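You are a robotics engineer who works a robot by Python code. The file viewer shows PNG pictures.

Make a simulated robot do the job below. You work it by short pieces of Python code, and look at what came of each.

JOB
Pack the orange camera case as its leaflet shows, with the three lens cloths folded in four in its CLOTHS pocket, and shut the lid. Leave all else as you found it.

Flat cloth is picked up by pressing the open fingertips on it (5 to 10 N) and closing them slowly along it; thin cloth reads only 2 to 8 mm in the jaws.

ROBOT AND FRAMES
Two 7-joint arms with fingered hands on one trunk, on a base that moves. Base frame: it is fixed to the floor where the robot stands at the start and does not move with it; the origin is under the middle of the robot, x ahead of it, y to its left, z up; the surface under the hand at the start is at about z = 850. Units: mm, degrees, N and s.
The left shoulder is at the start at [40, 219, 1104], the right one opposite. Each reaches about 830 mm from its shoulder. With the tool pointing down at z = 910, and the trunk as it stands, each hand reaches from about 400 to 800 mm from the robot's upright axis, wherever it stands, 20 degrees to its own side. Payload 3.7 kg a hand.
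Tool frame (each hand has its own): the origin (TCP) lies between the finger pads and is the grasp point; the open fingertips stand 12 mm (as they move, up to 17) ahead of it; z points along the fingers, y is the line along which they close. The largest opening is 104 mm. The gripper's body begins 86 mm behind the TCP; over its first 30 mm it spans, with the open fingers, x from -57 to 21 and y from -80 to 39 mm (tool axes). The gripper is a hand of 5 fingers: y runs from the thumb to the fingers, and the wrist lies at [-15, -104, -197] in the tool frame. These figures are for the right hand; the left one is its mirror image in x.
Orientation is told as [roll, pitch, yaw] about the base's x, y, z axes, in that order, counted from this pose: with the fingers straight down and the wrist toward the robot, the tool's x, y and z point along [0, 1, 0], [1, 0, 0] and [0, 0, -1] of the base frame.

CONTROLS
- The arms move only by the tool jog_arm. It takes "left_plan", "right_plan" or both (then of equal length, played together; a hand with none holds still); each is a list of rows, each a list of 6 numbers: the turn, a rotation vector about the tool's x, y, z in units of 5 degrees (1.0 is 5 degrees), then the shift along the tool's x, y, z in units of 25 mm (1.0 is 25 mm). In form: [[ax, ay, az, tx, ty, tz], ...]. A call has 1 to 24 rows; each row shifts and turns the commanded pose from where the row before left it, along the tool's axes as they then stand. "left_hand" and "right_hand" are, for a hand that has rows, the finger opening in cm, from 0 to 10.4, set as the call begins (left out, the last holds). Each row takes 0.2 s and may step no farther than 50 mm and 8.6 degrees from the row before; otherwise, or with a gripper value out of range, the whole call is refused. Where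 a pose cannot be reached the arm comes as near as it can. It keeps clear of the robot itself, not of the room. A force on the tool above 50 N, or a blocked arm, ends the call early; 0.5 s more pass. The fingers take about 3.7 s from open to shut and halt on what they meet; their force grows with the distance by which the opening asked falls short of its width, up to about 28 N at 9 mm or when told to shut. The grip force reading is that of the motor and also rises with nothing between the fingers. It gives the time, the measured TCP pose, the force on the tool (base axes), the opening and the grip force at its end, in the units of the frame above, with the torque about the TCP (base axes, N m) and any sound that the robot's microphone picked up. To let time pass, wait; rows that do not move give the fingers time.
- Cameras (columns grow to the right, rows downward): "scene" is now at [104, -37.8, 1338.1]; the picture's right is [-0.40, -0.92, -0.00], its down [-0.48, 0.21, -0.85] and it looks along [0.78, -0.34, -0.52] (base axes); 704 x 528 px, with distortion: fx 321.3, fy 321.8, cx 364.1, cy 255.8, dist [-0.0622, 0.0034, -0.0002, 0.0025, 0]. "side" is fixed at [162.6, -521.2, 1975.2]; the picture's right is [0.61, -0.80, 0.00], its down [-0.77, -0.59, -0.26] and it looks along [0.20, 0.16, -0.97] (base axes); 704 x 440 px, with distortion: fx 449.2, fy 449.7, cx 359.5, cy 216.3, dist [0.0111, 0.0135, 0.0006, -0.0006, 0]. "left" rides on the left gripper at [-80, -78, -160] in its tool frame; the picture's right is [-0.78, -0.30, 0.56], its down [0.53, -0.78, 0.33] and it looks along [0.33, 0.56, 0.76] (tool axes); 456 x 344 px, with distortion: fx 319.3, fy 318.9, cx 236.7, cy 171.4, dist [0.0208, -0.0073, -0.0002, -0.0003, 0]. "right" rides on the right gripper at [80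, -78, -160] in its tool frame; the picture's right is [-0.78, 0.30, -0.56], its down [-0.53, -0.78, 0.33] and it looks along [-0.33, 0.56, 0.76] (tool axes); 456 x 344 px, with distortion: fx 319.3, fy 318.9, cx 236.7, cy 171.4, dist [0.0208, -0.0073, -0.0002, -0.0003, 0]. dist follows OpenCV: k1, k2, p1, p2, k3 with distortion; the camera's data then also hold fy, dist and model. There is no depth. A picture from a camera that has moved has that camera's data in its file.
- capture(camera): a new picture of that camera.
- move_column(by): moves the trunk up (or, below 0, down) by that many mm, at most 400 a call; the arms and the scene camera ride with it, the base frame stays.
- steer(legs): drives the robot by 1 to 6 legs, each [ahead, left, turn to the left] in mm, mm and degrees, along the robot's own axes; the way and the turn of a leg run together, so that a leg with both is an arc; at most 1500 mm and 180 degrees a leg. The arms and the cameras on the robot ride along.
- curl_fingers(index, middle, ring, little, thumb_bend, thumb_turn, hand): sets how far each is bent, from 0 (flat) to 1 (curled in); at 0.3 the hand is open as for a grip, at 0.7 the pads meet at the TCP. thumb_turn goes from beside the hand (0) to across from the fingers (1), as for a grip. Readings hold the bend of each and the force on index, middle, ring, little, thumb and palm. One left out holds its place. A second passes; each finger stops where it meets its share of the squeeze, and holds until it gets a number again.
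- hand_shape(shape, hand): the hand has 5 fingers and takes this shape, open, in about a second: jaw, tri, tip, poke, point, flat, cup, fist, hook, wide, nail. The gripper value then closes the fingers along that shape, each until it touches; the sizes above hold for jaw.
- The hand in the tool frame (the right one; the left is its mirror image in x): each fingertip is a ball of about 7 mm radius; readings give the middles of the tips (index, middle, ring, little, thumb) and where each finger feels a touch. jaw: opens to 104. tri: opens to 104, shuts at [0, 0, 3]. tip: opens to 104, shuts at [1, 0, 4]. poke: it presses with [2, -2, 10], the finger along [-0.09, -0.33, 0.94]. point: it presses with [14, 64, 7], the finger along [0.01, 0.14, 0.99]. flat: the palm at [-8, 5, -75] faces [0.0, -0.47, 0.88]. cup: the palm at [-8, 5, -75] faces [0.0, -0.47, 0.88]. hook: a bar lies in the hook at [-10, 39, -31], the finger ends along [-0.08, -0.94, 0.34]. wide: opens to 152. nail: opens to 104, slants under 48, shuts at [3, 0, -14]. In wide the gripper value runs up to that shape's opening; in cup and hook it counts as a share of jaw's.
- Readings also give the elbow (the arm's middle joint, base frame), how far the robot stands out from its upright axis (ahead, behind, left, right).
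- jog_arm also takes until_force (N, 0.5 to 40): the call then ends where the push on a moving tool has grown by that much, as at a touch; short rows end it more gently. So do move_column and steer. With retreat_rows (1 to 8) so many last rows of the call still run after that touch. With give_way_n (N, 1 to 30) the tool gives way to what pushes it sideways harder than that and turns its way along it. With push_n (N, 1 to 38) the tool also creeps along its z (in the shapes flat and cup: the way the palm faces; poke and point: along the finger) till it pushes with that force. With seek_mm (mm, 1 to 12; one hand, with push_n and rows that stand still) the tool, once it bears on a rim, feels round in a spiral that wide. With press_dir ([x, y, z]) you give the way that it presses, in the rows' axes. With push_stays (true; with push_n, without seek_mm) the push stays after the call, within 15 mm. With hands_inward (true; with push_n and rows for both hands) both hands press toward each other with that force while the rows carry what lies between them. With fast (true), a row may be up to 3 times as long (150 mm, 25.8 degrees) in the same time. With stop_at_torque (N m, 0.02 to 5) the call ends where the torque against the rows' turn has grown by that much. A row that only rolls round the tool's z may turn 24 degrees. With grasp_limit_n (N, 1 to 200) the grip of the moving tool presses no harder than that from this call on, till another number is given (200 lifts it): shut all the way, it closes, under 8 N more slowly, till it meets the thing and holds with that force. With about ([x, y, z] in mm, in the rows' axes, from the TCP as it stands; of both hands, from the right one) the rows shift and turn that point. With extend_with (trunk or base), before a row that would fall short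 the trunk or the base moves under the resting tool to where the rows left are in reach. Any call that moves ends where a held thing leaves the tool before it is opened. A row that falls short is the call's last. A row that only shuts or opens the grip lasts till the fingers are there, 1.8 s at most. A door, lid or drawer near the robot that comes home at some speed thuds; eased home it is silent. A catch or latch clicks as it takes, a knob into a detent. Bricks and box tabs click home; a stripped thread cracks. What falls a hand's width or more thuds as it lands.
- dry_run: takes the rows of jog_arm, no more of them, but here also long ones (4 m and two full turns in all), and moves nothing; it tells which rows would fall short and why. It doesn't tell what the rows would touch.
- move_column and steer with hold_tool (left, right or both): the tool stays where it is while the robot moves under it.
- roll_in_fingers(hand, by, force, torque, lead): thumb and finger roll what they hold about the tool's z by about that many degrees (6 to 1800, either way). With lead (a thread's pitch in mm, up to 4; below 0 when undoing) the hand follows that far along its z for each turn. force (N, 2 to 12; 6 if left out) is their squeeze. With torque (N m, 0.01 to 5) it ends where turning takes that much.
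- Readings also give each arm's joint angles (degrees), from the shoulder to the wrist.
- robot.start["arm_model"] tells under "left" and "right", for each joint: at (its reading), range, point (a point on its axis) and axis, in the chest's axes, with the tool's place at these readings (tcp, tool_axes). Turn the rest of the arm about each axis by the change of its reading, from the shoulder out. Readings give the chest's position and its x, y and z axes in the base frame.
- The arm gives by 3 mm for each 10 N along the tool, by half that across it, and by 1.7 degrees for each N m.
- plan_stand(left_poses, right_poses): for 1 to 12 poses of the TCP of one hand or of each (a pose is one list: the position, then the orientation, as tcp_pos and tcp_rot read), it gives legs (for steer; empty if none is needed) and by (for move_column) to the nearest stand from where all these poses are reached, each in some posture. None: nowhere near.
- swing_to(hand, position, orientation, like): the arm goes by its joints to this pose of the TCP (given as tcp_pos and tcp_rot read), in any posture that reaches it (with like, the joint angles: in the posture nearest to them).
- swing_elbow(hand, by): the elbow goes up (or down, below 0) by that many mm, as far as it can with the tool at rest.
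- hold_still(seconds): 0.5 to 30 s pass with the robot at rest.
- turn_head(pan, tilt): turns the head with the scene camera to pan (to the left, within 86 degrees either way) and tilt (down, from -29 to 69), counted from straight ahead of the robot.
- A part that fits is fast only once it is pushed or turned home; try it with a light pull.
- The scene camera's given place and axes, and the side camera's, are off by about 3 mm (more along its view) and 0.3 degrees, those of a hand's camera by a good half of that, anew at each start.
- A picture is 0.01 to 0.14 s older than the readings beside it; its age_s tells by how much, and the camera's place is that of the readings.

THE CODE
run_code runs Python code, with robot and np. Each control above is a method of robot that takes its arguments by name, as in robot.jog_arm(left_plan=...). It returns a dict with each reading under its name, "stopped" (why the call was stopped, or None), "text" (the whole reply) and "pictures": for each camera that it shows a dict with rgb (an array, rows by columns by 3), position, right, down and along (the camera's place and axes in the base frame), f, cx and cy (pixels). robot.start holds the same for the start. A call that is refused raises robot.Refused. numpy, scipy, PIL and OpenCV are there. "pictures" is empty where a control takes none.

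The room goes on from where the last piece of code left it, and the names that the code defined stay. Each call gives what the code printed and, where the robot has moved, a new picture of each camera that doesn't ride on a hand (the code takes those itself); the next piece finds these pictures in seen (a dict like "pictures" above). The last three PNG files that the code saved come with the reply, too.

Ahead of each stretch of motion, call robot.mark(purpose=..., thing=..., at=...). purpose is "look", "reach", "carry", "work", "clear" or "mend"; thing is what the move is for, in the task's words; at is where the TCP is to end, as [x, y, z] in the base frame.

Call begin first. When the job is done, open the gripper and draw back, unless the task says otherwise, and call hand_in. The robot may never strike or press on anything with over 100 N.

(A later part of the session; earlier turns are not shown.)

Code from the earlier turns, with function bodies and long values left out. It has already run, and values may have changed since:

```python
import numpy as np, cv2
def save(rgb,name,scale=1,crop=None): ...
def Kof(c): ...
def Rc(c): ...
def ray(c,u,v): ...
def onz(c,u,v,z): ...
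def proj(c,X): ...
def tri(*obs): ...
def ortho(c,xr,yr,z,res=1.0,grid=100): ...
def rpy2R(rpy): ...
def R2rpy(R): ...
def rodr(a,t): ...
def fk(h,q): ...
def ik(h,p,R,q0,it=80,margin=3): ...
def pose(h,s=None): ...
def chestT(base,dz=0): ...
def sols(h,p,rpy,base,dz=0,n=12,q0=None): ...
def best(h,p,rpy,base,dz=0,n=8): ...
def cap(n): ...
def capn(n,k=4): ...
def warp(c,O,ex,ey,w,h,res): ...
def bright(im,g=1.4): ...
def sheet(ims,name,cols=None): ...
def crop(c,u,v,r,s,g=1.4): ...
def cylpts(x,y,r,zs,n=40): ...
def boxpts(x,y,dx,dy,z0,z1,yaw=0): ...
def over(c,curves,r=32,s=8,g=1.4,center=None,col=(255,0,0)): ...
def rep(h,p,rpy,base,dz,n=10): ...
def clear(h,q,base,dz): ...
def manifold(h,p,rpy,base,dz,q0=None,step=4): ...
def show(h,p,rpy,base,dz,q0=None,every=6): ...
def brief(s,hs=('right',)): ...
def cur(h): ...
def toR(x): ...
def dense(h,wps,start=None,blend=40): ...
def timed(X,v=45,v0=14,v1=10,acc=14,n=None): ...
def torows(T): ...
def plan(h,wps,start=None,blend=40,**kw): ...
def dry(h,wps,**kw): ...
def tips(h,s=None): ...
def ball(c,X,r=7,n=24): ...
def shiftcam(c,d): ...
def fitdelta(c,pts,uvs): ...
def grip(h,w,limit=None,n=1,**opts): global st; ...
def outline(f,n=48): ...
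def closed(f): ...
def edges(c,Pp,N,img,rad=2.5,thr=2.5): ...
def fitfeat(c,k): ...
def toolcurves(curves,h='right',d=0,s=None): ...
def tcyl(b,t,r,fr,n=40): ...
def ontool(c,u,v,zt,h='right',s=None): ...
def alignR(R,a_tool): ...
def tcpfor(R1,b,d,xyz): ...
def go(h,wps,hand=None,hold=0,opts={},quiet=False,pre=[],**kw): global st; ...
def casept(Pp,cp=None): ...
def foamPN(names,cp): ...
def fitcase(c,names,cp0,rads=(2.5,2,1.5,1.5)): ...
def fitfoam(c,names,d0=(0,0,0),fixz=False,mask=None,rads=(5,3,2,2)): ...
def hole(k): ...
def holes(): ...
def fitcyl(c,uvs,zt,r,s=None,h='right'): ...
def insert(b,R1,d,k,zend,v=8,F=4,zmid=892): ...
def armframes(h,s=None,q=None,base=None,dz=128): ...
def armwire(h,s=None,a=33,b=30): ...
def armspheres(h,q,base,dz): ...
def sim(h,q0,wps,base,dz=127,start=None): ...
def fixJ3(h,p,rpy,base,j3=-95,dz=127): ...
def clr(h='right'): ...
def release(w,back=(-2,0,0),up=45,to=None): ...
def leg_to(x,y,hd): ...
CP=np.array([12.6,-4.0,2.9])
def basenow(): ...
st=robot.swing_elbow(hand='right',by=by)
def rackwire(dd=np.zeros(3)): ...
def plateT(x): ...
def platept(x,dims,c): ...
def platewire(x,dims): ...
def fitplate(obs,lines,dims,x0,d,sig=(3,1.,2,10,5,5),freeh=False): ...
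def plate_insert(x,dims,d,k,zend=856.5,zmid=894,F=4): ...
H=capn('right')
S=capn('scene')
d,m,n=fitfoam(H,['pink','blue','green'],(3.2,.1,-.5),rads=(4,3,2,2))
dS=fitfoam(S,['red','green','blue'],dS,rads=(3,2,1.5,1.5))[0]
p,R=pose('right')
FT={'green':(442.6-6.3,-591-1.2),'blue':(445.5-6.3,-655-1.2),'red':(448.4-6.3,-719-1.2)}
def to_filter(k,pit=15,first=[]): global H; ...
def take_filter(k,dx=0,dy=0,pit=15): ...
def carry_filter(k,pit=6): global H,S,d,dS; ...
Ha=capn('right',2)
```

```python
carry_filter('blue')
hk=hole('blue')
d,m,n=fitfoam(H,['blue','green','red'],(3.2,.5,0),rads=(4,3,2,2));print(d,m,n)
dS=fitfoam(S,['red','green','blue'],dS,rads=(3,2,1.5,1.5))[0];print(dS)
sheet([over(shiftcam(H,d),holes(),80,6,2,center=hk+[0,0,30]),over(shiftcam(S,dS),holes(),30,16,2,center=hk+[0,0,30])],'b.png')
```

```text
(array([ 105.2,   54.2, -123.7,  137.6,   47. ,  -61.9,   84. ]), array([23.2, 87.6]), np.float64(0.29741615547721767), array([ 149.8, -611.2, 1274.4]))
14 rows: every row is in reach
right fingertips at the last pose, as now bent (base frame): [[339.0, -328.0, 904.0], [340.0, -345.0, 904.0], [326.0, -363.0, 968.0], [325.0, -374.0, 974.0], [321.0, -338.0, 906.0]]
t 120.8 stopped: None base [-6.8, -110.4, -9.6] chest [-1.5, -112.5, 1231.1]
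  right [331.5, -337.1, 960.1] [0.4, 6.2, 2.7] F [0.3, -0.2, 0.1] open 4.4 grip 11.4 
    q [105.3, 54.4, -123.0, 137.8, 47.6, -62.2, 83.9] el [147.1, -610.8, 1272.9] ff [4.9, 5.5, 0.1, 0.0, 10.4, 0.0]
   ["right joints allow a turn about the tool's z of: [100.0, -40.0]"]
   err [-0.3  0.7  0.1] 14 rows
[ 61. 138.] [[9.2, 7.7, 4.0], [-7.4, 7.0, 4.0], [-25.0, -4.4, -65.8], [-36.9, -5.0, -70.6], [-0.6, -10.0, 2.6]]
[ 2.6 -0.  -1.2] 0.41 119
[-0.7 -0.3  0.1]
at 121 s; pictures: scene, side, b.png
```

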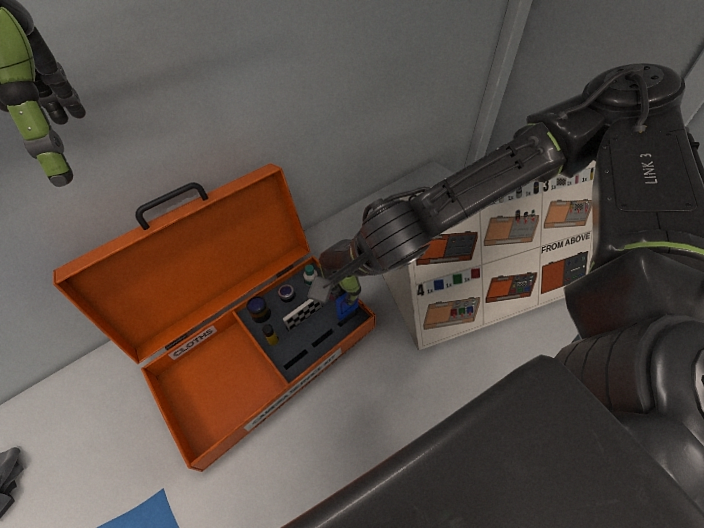

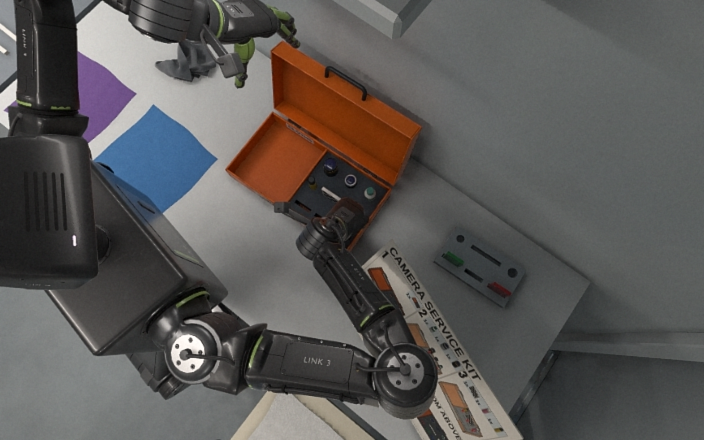

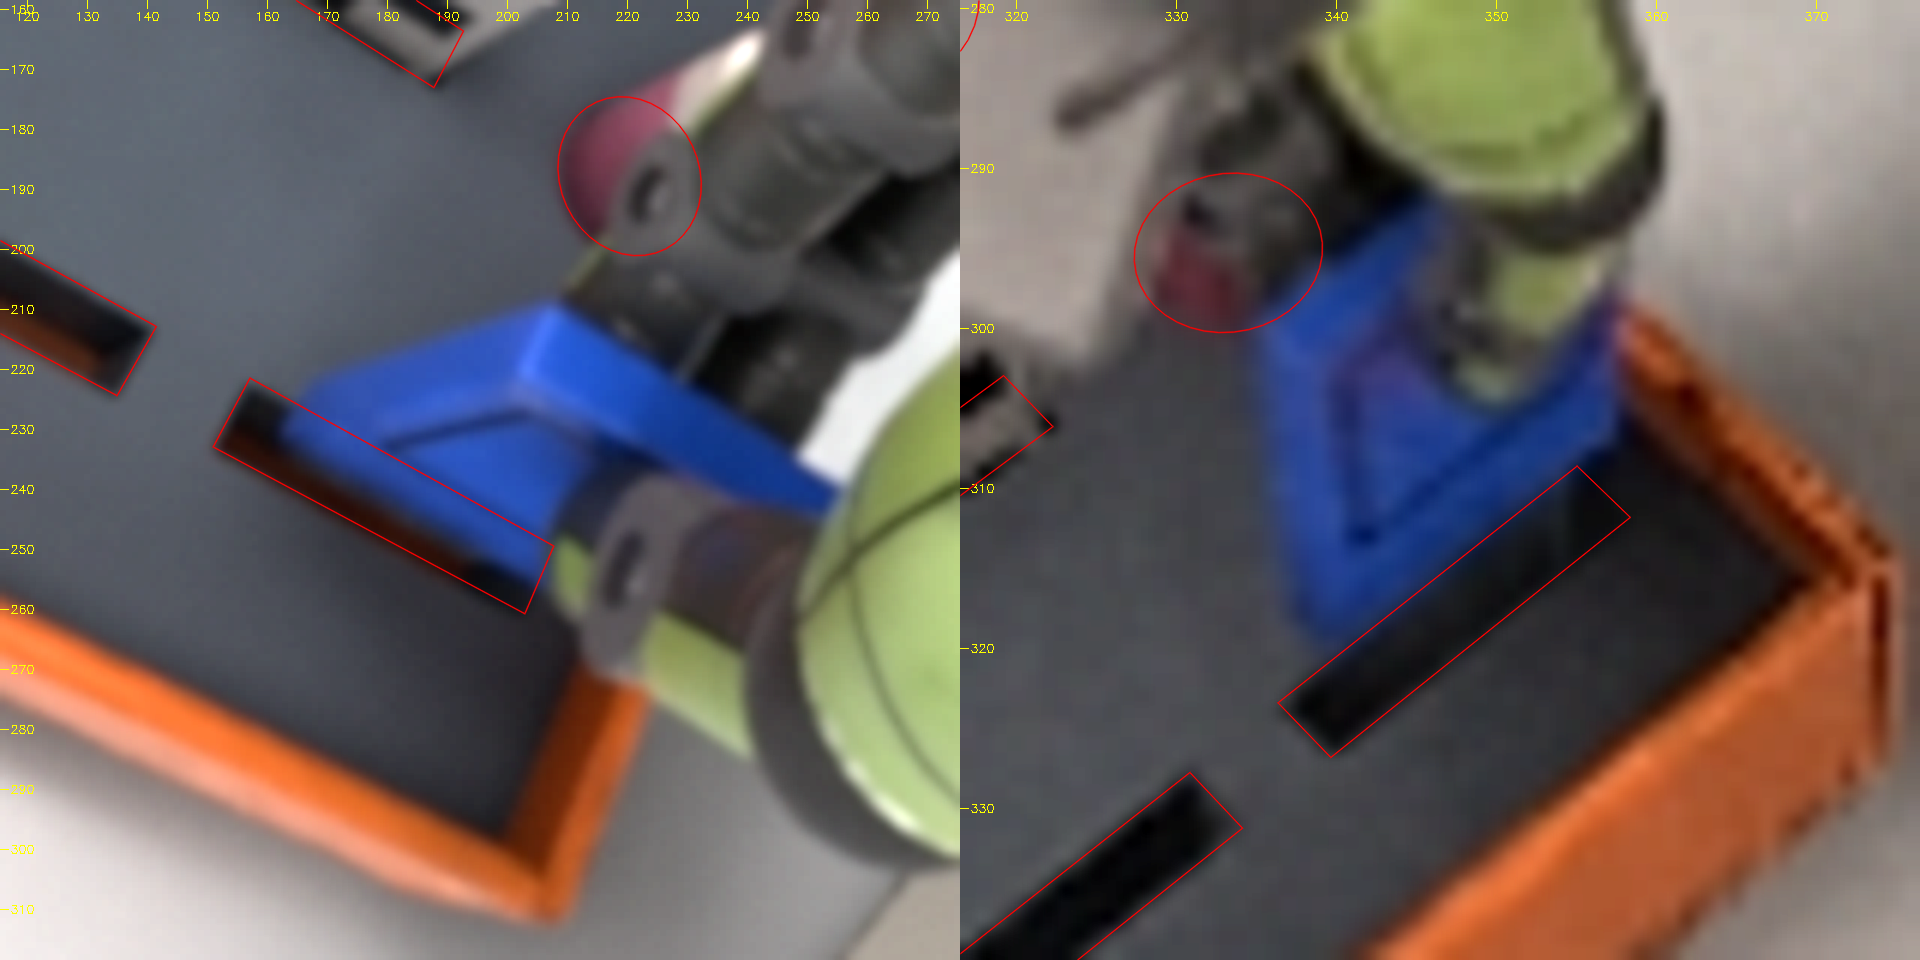

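```python
Hc=shiftcam(H,d);Sc=shiftcam(S,dS)
obs=[(Hc,(1,1,0),(207.5,208.5),1),(Hc,(1,-1,0),(201,221),1),(Hc,(1,-1,1),(162,231),1),(Hc,(1,1,1),(167.5,221.8),1),
     (Sc,(1,1,0),(334.6,299.2),1.5),(Sc,(1,-1,1),(339.3,320.7),1.5),(Sc,(-1,-1,1),(357.8,307),1.5)]
lines=[(Hc,(1,1,0),(-1,1,0),(250,236.5),2),(Hc,(1,-1,1),(-1,-1,1),(205,256.5),2),(Sc,(-1,-1,0),(-1,-1,1),(357.7,300),1),(Sc,(1,1,0),(-1,1,0),(345,291.7),1)]
x,dims,e=fitplate(obs,lines,(46,7.8,62),(0,-1.5,-11.5,0,0,0),d,freeh=True,sig=(3,1,1,10,5,3));print(x,dims,e)
def showplate(k):
    cur_=toolcurves(platewire(x,dims),d=d);hk=hole(k)
    sheet([over(Hc,cur_,70,6,2,center=hk+[0,0,45]),over(Sc,cur_,26,16,2,center=hk+[0,0,45])],'b.png')
    p,R=pose('right');print(platept(x,dims,(0,0,1))@R.T+p+d,hk)
showplate('blue')
```

```text
[ -0.6  -5.6 -10.   -6.    1.1   1.1] (46, 7.8, np.float64(61.2933501733259)) [-0.1 -0.1  0.4 -0.3 -0.2  0.  -0.4 -0.6  0.6  0.7  0.1 -0.   0.8 -0.4 -0.4 -0.1 -0.7  0.8 -0.1 -2.1  0.8 -0.3  0.1  0.2 -0.1]
[ 329.4 -336.5  908.1] [ 331.8 -336.8  884. ]
at 121 s; pictures: b.png
```

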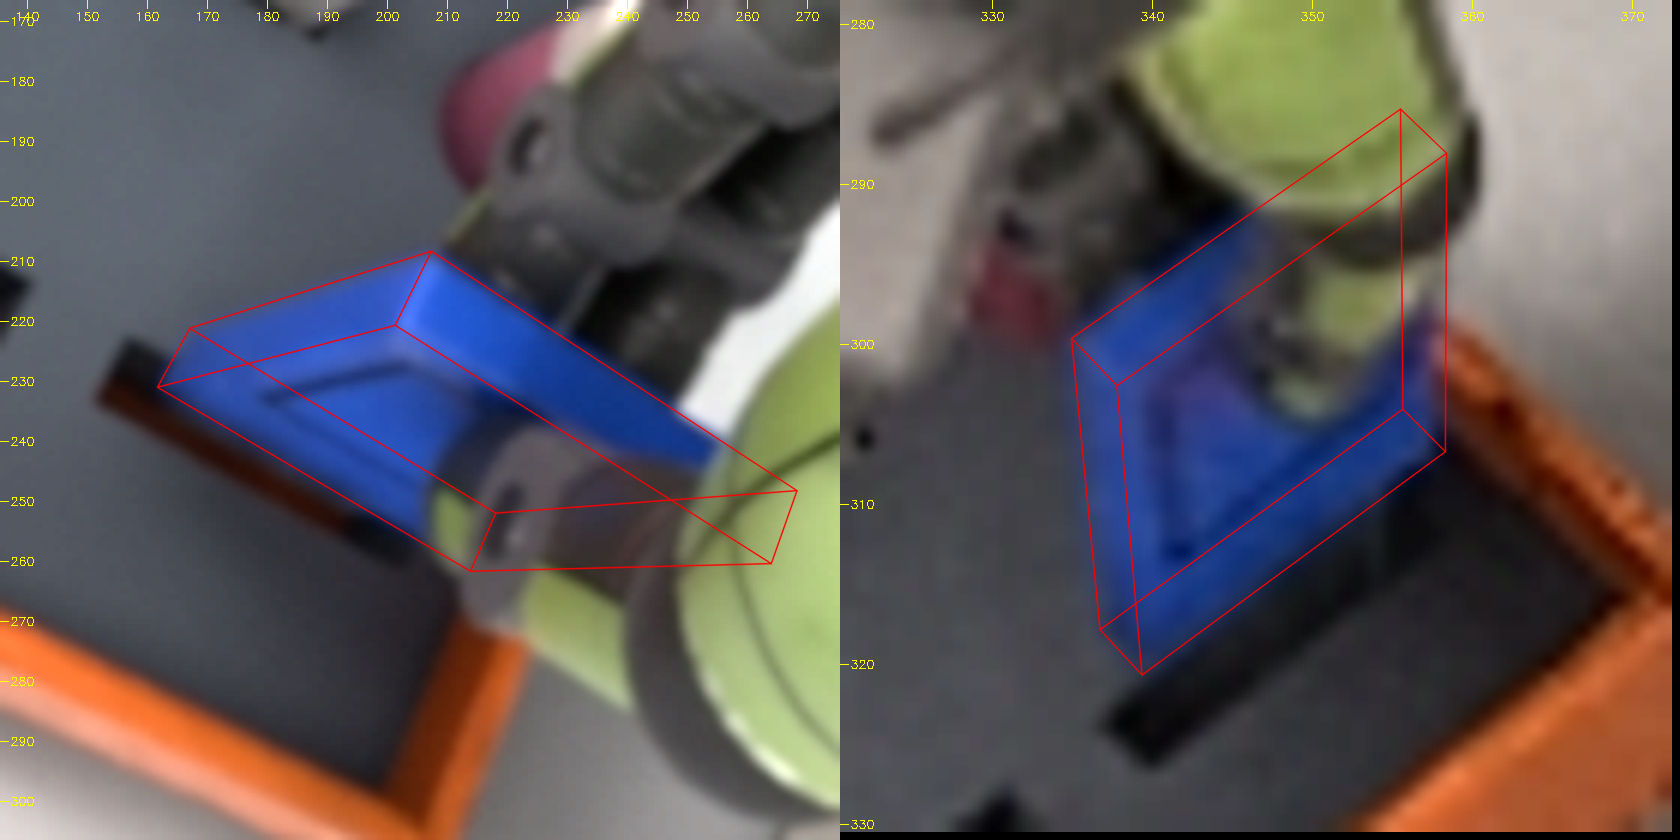

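```python
R1,b=plate_insert(x,dims,d,'blue',zend=857.5)
H2=capn('right',2);sheet([crop(H2,200,230,80,6,1.8)],'a.png')
```

```text
[-1.  6.  4.] [ 0.5  0.8 51. ]
t 124.5 stopped: stopped in row 7 (right hand): the force on the tool changed by as much as was asked; the commanded pose now lies on the row's line, as far along as the tool got base [-6.8, -110.4, -9.6] chest [-2.0, -112.1, 1231.4]
  right [334.2, -336.9, 909.8] [-1.3, 5.8, 4.3] F [-1.0, 0.2, 1.2] open 4.4 grip 11.4 
    q [96.8, 51.2, -125.8, 133.9, 36.1, -60.8, 87.1] el [166.1, -603.1, 1246.1] ff [5.0, 4.8, 0.0, 0.0, 10.7, 0.1]
   ["right joints allow a turn about the tool's z of: [100.0, -40.0]", "stopped in row 7 (right hand): the force on the tool changed by as much as was asked; the commanded pose now lies on the row's line, as far along as the tool got"]
   err [ 0.5 -0.9  0.3] 7 rows
foot [ 332.5 -337.9  857.8]
at 125 s; pictures: scene, side, a.png
```

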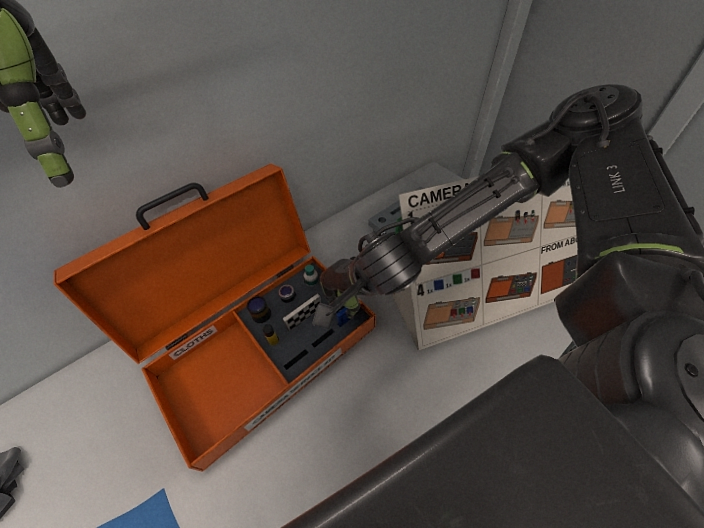

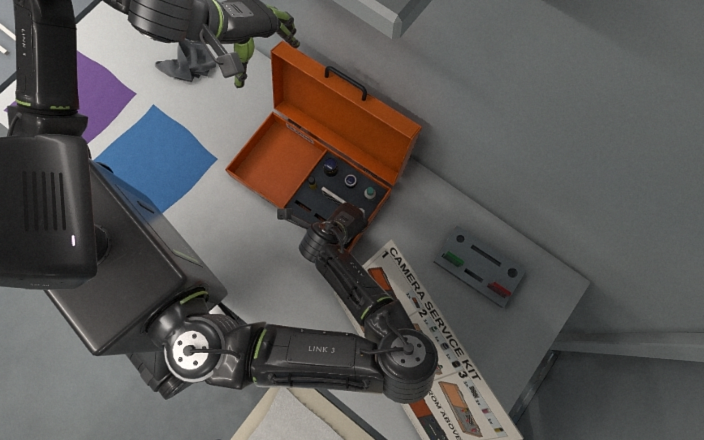

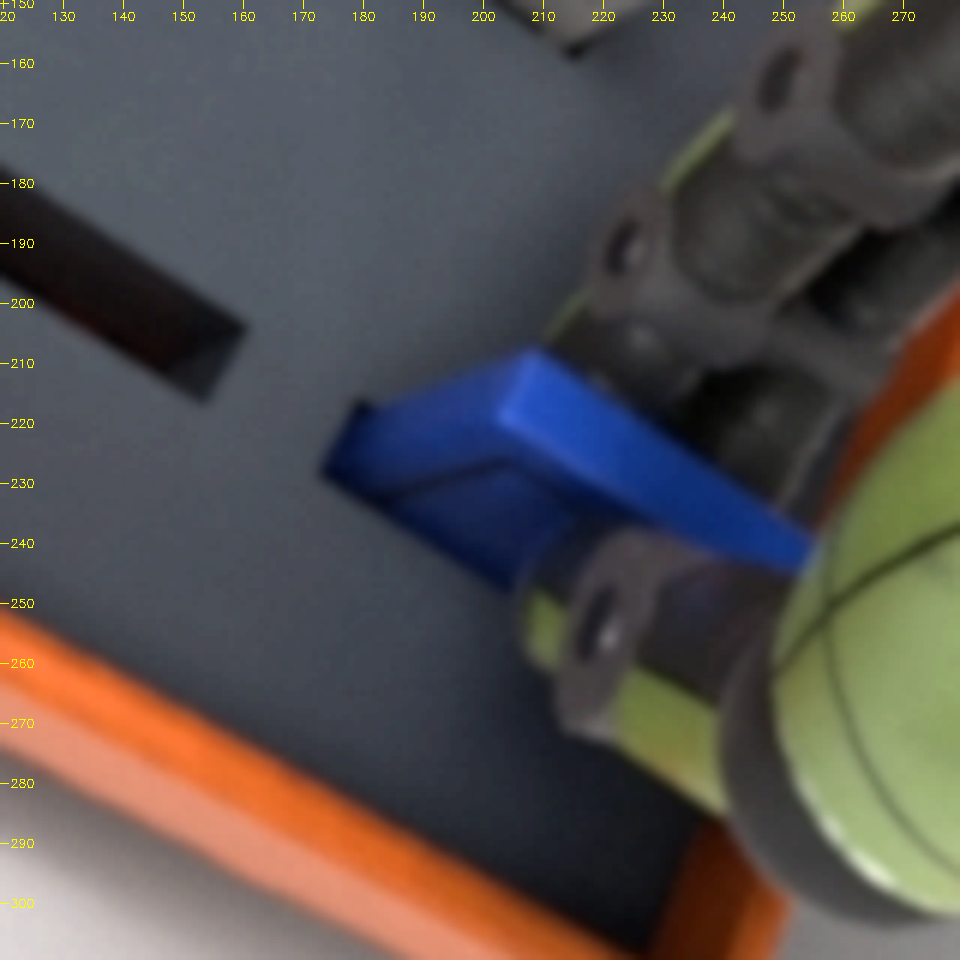

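```python
def to_filter(k,pit=15,first=[]):
    global H
    fx,fy=FT[k];rp=(0,pit,2.6);p,R=pose('right')
    wps=[(p+[0,0,70],R)]+first+[((445,-440,1025),rp),((fx,fy,1015),rp),((fx,fy,958),rp)]
    c=sim('right',st['right_joint angles'],wps,*basenow())[1];print(c);assert c.min()>15
    robot.mark(purpose='reach',thing=k+' filter',at=[fx,fy,908])
    go('right',wps,hand=2.8,v=46,v0=12,blend=35);print(clr(),sim('right',st['right_joint angles'],[((fx+2.5,fy,908.5),rp)],*basenow())[1])
    H=capn('right')
    sheet([over(H,boxpts(fx,fy,7.5,46,865,920,2.6),80,7,2.2)],'a.png')
robot.mark(purpose='clear',thing='blue filter',at=[334,-337,980])
grip('right',1.8)
to_filter('green',16)
S=capn('scene');print(fitcase(shiftcam(S,dS),['red','green'],CP))
```

```text
t 125.8 stopped: None base [-6.8, -110.4, -9.6] chest [-1.8, -112.1, 1231.4]
  right [334.3, -336.9, 909.7] [-1.4, 5.7, 4.3] F [-0.2, 0.1, 0.7] open 18.8 grip 0.2 
    q [96.8, 51.2, -125.8, 134.0, 35.9, -60.8, 87.2] el [166.1, -603.1, 1246.1] ff [0.0, 0.3, 0.0, 0.0, 0.0, 0.0]
   ["right joints allow a turn about the tool's z of: [100.0, -40.0]"]
   tips [[8.4, 16.5, 3.4], [-8.6, 15.6, 3.4], [-25.0, -7.2, -57.8], [-35.6, -8.5, -63.7], [-0.3, -17.5, 3.0]]
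[23.7 83.3]
t 129.3 stopped: None base [-6.8, -110.4, -9.6] chest [-1.6, -113.0, 1231.1]
  right [435.5, -592.8, 958.2] [0.0, 16.1, 2.4] F [0.2, -0.3, 0.7] open 28.0 grip 0.1 
    q [104.5, 62.7, -121.0, 84.2, 95.8, -52.0, 7.6] el [107.1, -631.1, 1261.9] ff [0.0, 0.1, 0.0, 0.1, 0.0, 0.1]
   ["right joints allow a turn about the tool's z of: [150.0, -70.0]"]
   err [-0.8 -0.6  0.2] 12 rows
[ 50. 192.] [ 21.1 181.1]
(array([12.5, -4.2,  2.8]), np.float64(0.1), np.int64(96))
at 129 s; pictures: scene, side, a.png
```

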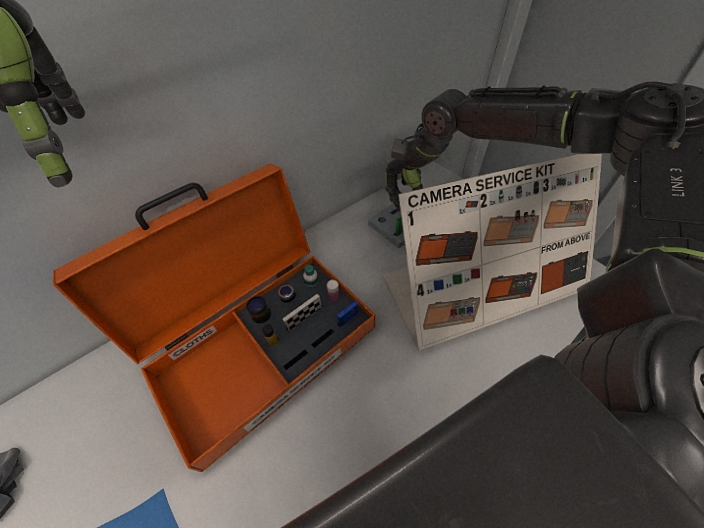

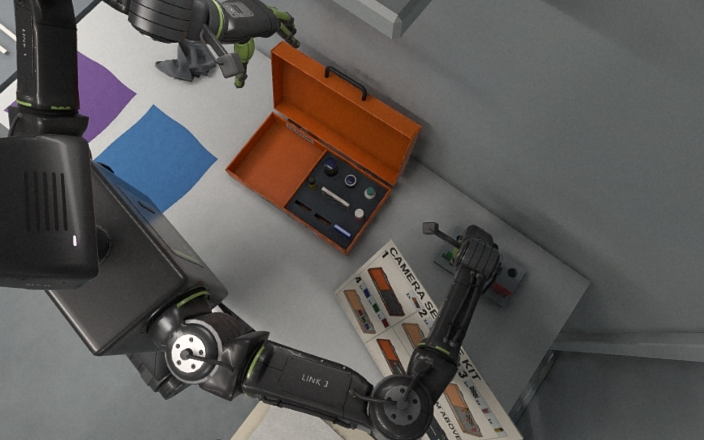

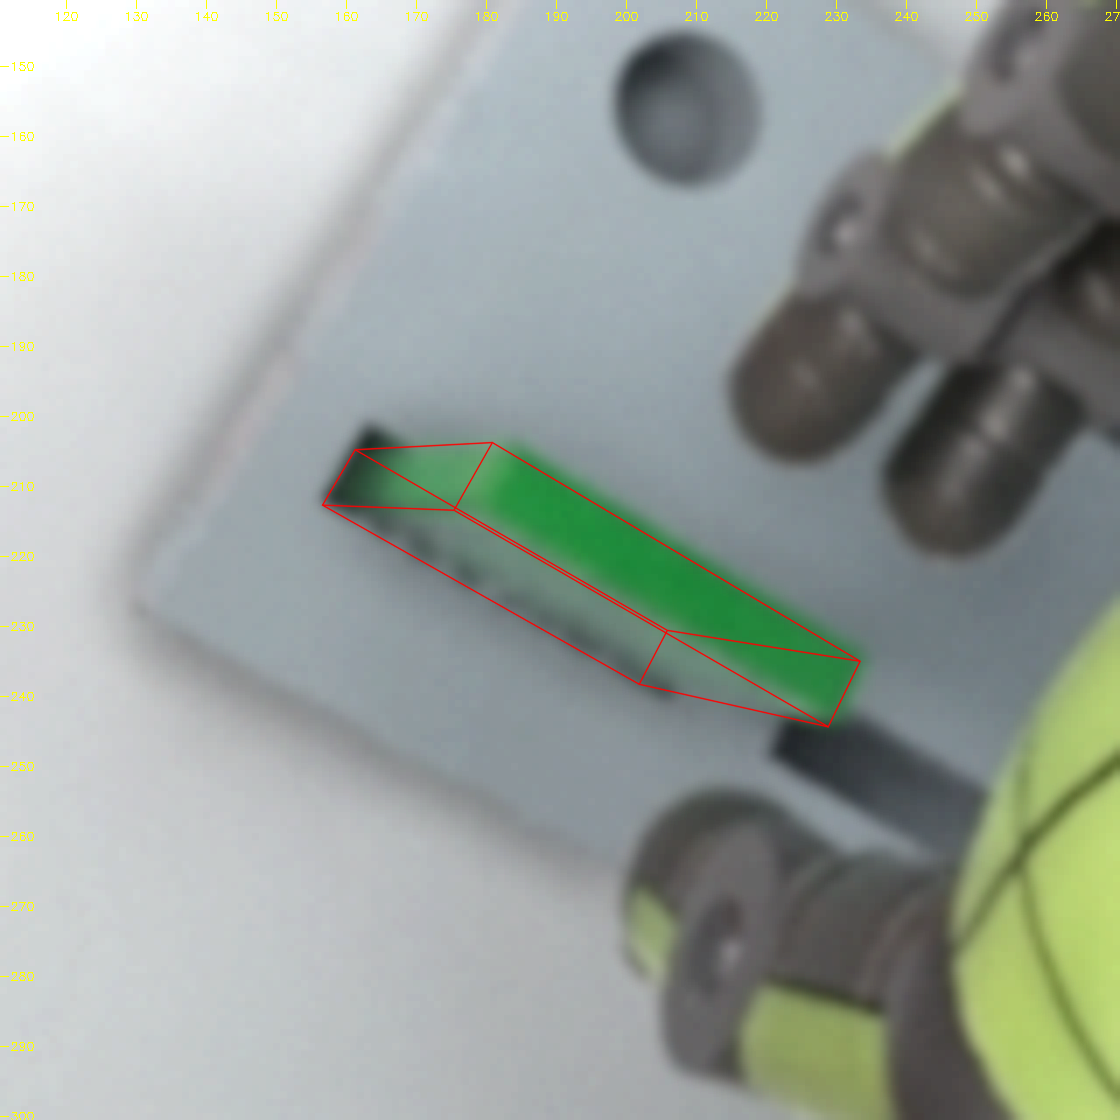

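```python
take_filter('green',1.2,-.6,16)
carry_filter('green')
hk=hole('green')
d,m,n=fitfoam(H,['green','red'],(2.6,0,-1),rads=(4,3,2,2));print(d,m,n)
dS=fitfoam(S,['red','green'],dS,rads=(2,1.5,1.5),fixz=True)[0];print(dS)
sheet([over(shiftcam(H,d),holes(),80,6,2,center=hk+[0,0,30]),over(shiftcam(S,dS),holes(),30,16,2,center=hk+[0,0,30])],'b.png')
```

```text
t 130.4 stopped: None base [-6.8, -110.4, -9.6] chest [-1.4, -112.9, 1232.9]
  right [439.5, -592.3, 908.5] [0.0, 16.1, 2.4] F [0.4, -0.2, 0.4] open 28.0 grip 0.1 
    q [98.1, 59.9, -122.6, 80.7, 95.8, -44.7, 7.3] el [123.9, -625.0, 1247.0] ff [0.0, 0.1, 0.0, 0.0, 0.0, 0.0]
   ["right joints allow a turn about the tool's z of: [140.0, -60.0]"]
   err [-0.5  0.5  0. ] 3 rows
[ 24. 181.]
t 132.3 stopped: None base [-6.8, -110.4, -9.6] chest [-1.1, -113.0, 1232.9]
  right [440.4, -592.9, 908.4] [0.0, 15.9, 2.4] F [1.8, 0.0, 0.6] open 4.0 grip 10.8 
    q [98.1, 59.9, -122.5, 80.7, 95.8, -44.6, 7.3] el [123.9, -625.0, 1247.0] ff [8.1, 4.0, 0.0, 0.0, 10.3, 0.1]
   ["right joints allow a turn about the tool's z of: [140.0, -60.0]"]
   tips [[9.4, 6.1, 5.3], [-7.6, 7.1, 4.2], [-25.2, -6.9, -60.5], [-36.3, -8.3, -67.0], [0.0, -13.3, 3.1]]
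(array([ 104. ,   39.4, -121.8,  137.8,   46.5,  -67.5,   98.2]), array([24.6, 79.7]), np.float64(0.29806445068952664), array([ 215.4, -561.9, 1286.1]))
14 rows: every row is in reach
right fingertips at the last pose, as now bent (base frame): [[332.0, -267.0, 903.0], [334.0, -284.0, 904.0], [321.0, -302.0, 969.0], [321.0, -313.0, 975.0], [314.0, -277.0, 905.0]]
t 136.4 stopped: None base [-6.8, -110.4, -9.6] chest [-1.3, -111.8, 1232.0]
  right [326.7, -276.8, 959.5] [0.2, 6.4, 3.0] F [-0.1, 0.0, 0.1] open 4.4 grip 11.4 
    q [104.1, 39.9, -121.2, 138.1, 47.3, -67.7, 97.4] el [210.9, -563.7, 1283.9] ff [5.4, 4.4, 0.0, 0.1, 9.9, 0.1]
   ["right joints allow a turn about the tool's z of: [90.0, -40.0]"]
   err [-2.  -0.6 -0.5] 15 rows
[119. 139.] [[9.4, 5.5, 4.1], [-9.0, 6.9, 3.2], [-24.7, -5.2, -66.0], [-37.4, -6.3, -71.3], [-0.2, -12.6, 1.0]]
[ 2.1 -0.1 -0.7] 0.3 66
[-0.8 -0.3  0.1]
at 136 s; pictures: scene, side, b.png
```

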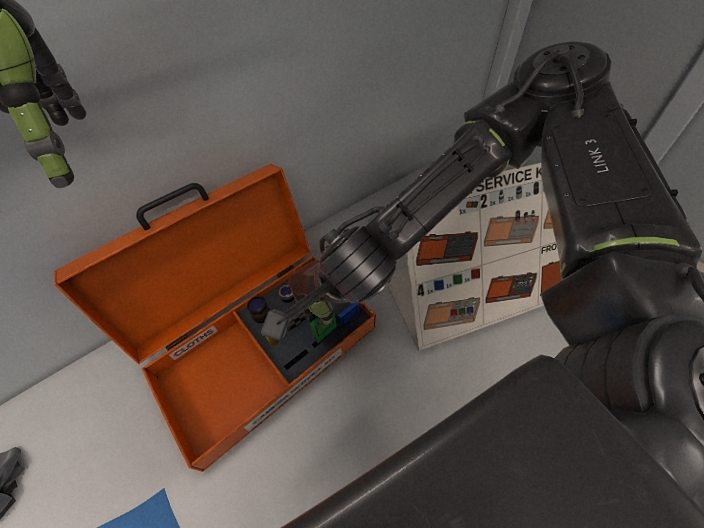

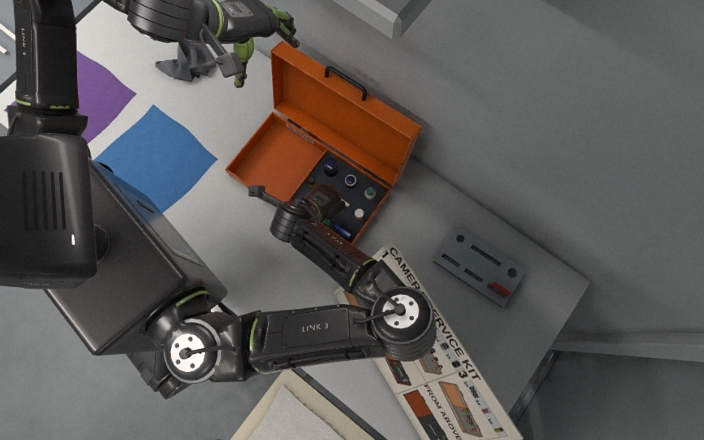

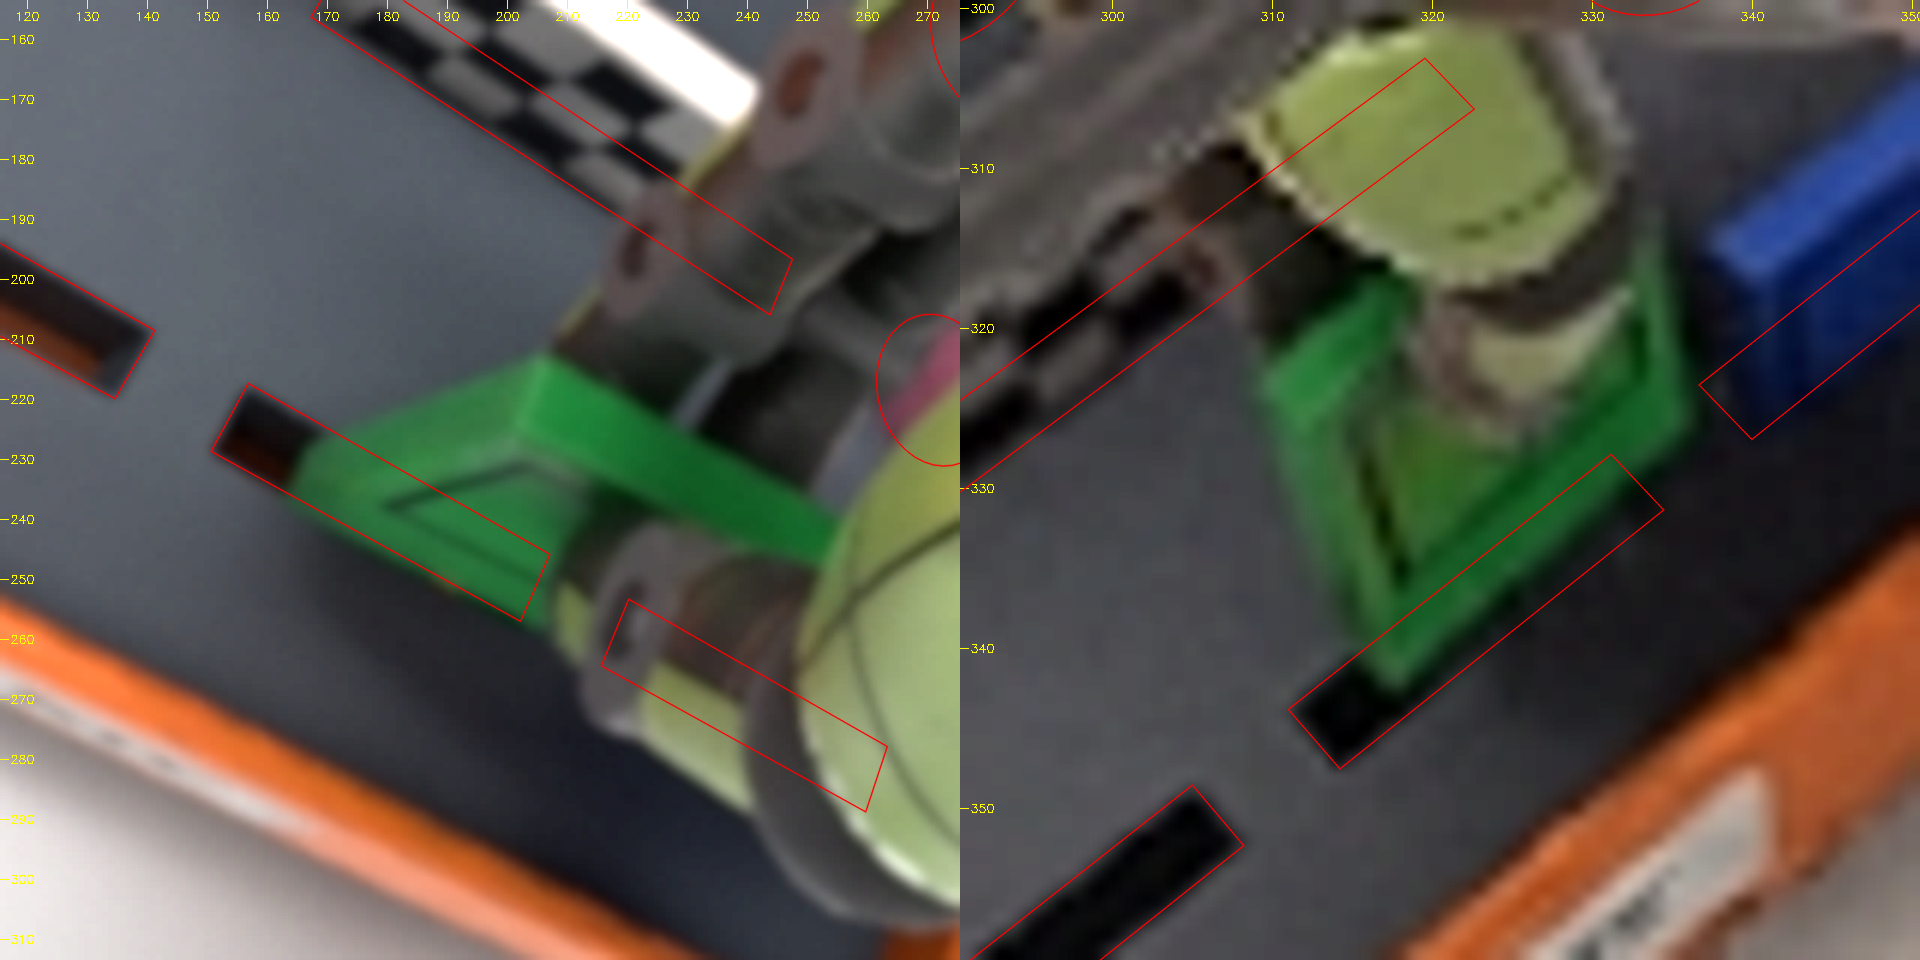

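```python
Hc=shiftcam(H,d);Sc=shiftcam(S,dS)
obs=[(Hc,(1,1,0),(206.3,212),1),(Hc,(1,-1,0),(200.6,225),1),(Hc,(1,-1,1),(162,237),1),(Hc,(1,1,1),(166.8,227.5),1),
     (Sc,(1,1,0),(308.8,323),1.5),(Sc,(1,-1,1),(317.7,343),1.5),(Sc,(-1,-1,1),(336.6,326.4),1.5)]
lines=[(Hc,(1,1,0),(-1,1,0),(250,237.5),2),(Hc,(1,-1,1),(-1,-1,1),(205,259.2),2),(Sc,(-1,-1,0),(-1,-1,1),(334.7,316),1),(Sc,(1,1,0),(-1,1,0),(316.5,316.8),1)]
x,dims,e=fitplate(obs,lines,(46,7.8,61.3),(0,-6,-10.5,-5,0,0),d,sig=(3,2,1,10,5,3));print(x,dims,e)
showplate('green')
if np.abs(e).max()<1.6:
    R1,b=plate_insert(x,dims,d,'green',zend=857.5)
    H2=capn('right',2);sheet([crop(H2,200,230,80,6,1.8)],'a.png')
```

```text
[-1.5 -6.5 -9.9 -4.5 -0.7 -1.4] (46, 7.8, np.float64(61.301675978212316)) [-0.3  0.2  0.1 -0.   0.2  0.4  0.2 -0.2  0.  -0.1 -0.9 -0.1  0.1  0.1 -0.2  0.1  0.   0.  -0.3 -0.1  0.3  0.  -0.1 -0.2  0. ]
[ 321.6 -279.2  908.1] [ 328.7 -275.2  884. ]
[0.6 4.6 1.5] [-2.2 -1.6 51.2]
t 138.2 stopped: stopped in row 5 (right hand): the force on the tool changed by as much as was asked; the commanded pose now lies on the row's line, as far along as the tool got base [-6.8, -110.4, -9.6] chest [-1.0, -111.8, 1232.1]
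  right [333.7, -273.2, 937.3] [0.4, 4.1, 1.7] F [0.0, 0.0, 0.2] open 4.8 grip 10.9 
    q [99.5, 38.1, -122.7, 136.7, 39.4, -69.0, 102.1] el [221.1, -557.9, 1265.0] ff [5.8, 4.6, 0.1, 0.0, 10.5, 0.0]
   ["right joints allow a turn about the tool's z of: [80.0, -50.0]", "stopped in row 5 (right hand): the force on the tool changed by as much as was asked; the commanded pose now lies on the row's line, as far along as the tool got"]
   err [ 1.5  0.2 28.2] 7 rows
foot [ 330.5 -275.2  885.6]
at 138 s; pictures: scene, side, b.png, a.png
```

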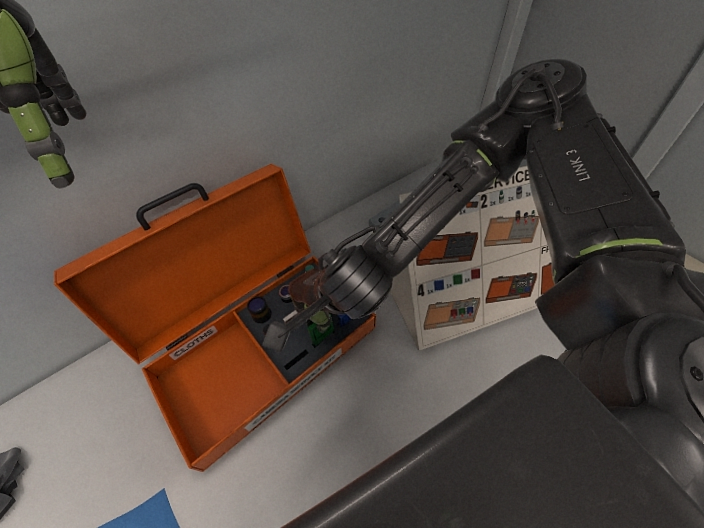

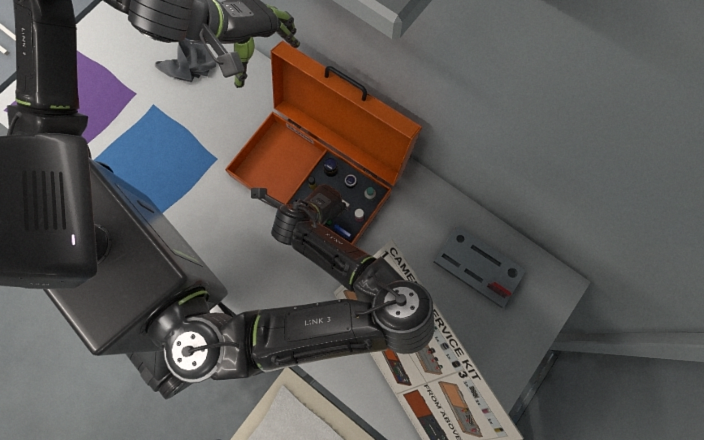

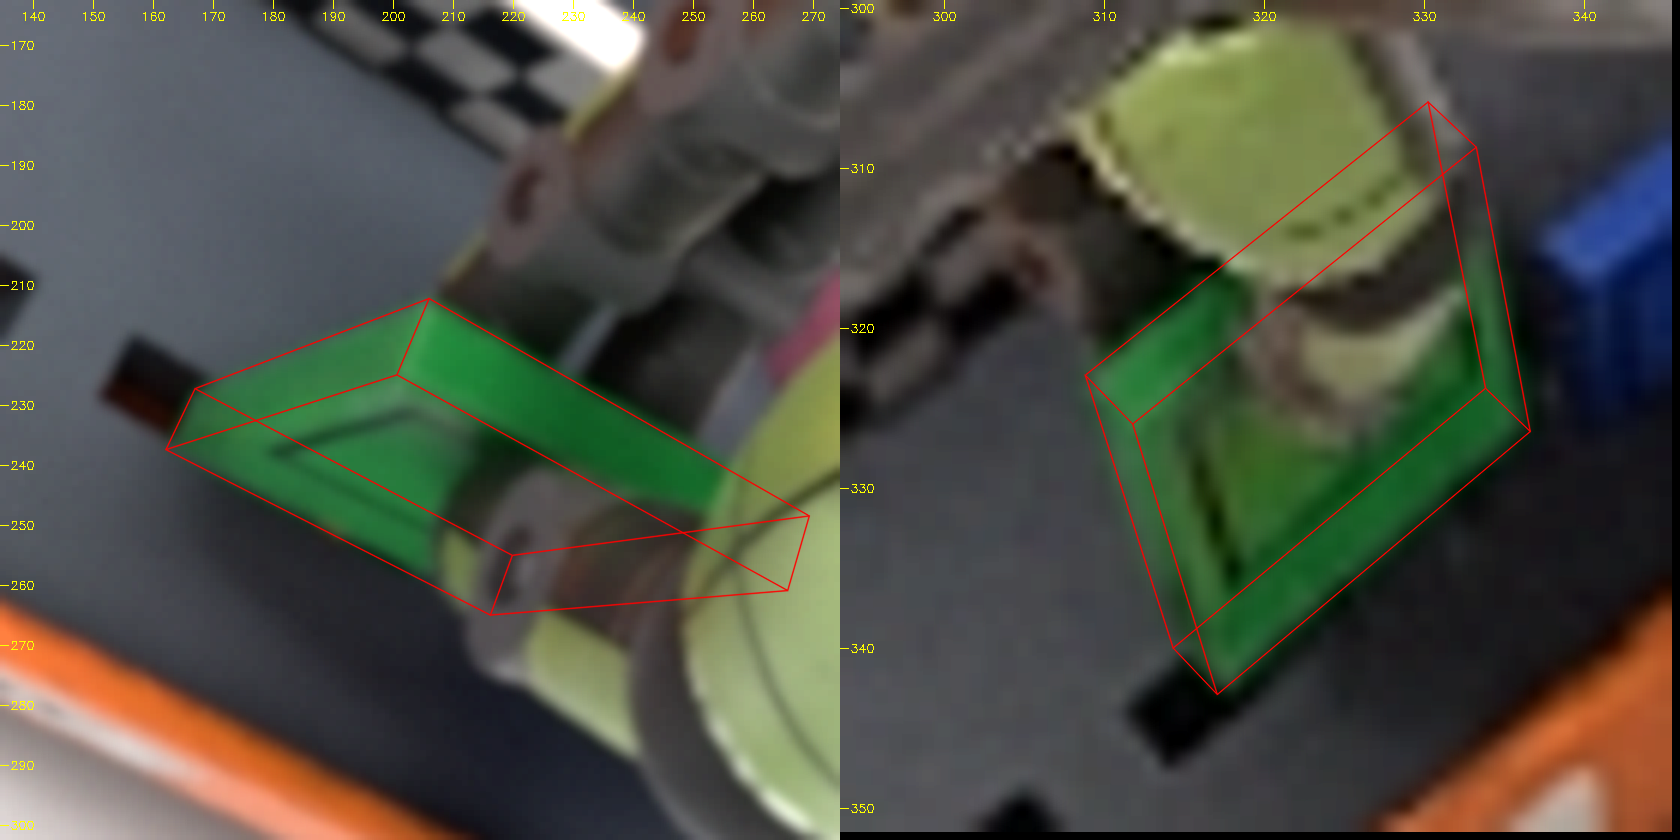

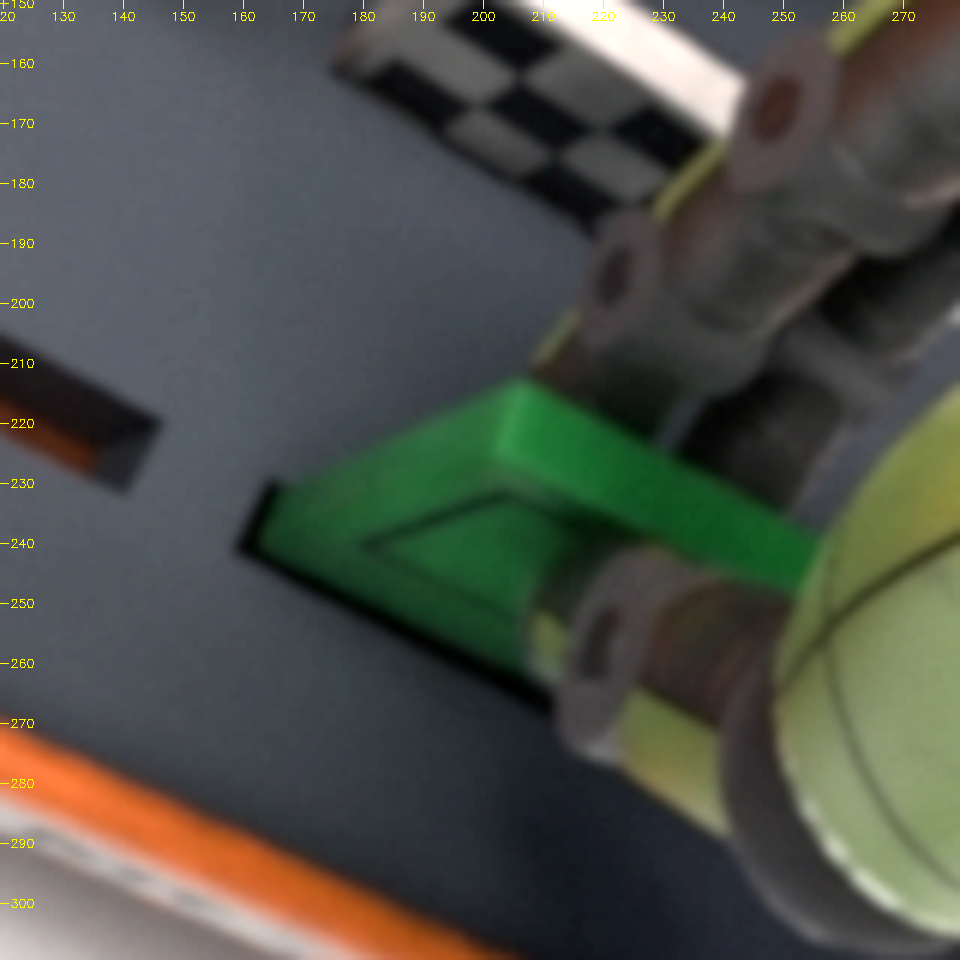

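```python
p,R=pose('right')
robot.mark(purpose='carry',thing='green filter',at=[332.3,-273.2,909])
go('right',[(p+[-1.4,0,-1],R),(p+[-1.4,0,-28.5],R)],blend=2,v=6,v0=2,v1=5,acc=4,opts=dict(until_force=5))
p,R=pose('right');print('foot',p+R@b+d)
H2=capn('right',2);sheet([crop(H2,200,230,80,6,1.8)],'a.png')
```

```text
t 139.9 stopped: None base [-6.8, -110.4, -9.6] chest [-1.2, -111.8, 1232.2]
  right [331.3, -273.3, 909.5] [0.4, 4.1, 1.7] F [0.0, 0.0, 0.4] open 4.8 grip 11.0 
    q [94.5, 37.5, -124.2, 134.9, 33.6, -69.1, 103.6] el [225.0, -555.0, 1242.0] ff [6.2, 4.5, 0.0, 0.1, 10.7, 0.0]
   ["right joints allow a turn about the tool's z of: [90.0, -50.0]"]
   err [-1.  -0.1  0.7] 6 rows
foot [ 328.1 -275.3  857.8]
at 140 s; pictures: scene, side, a.png
```

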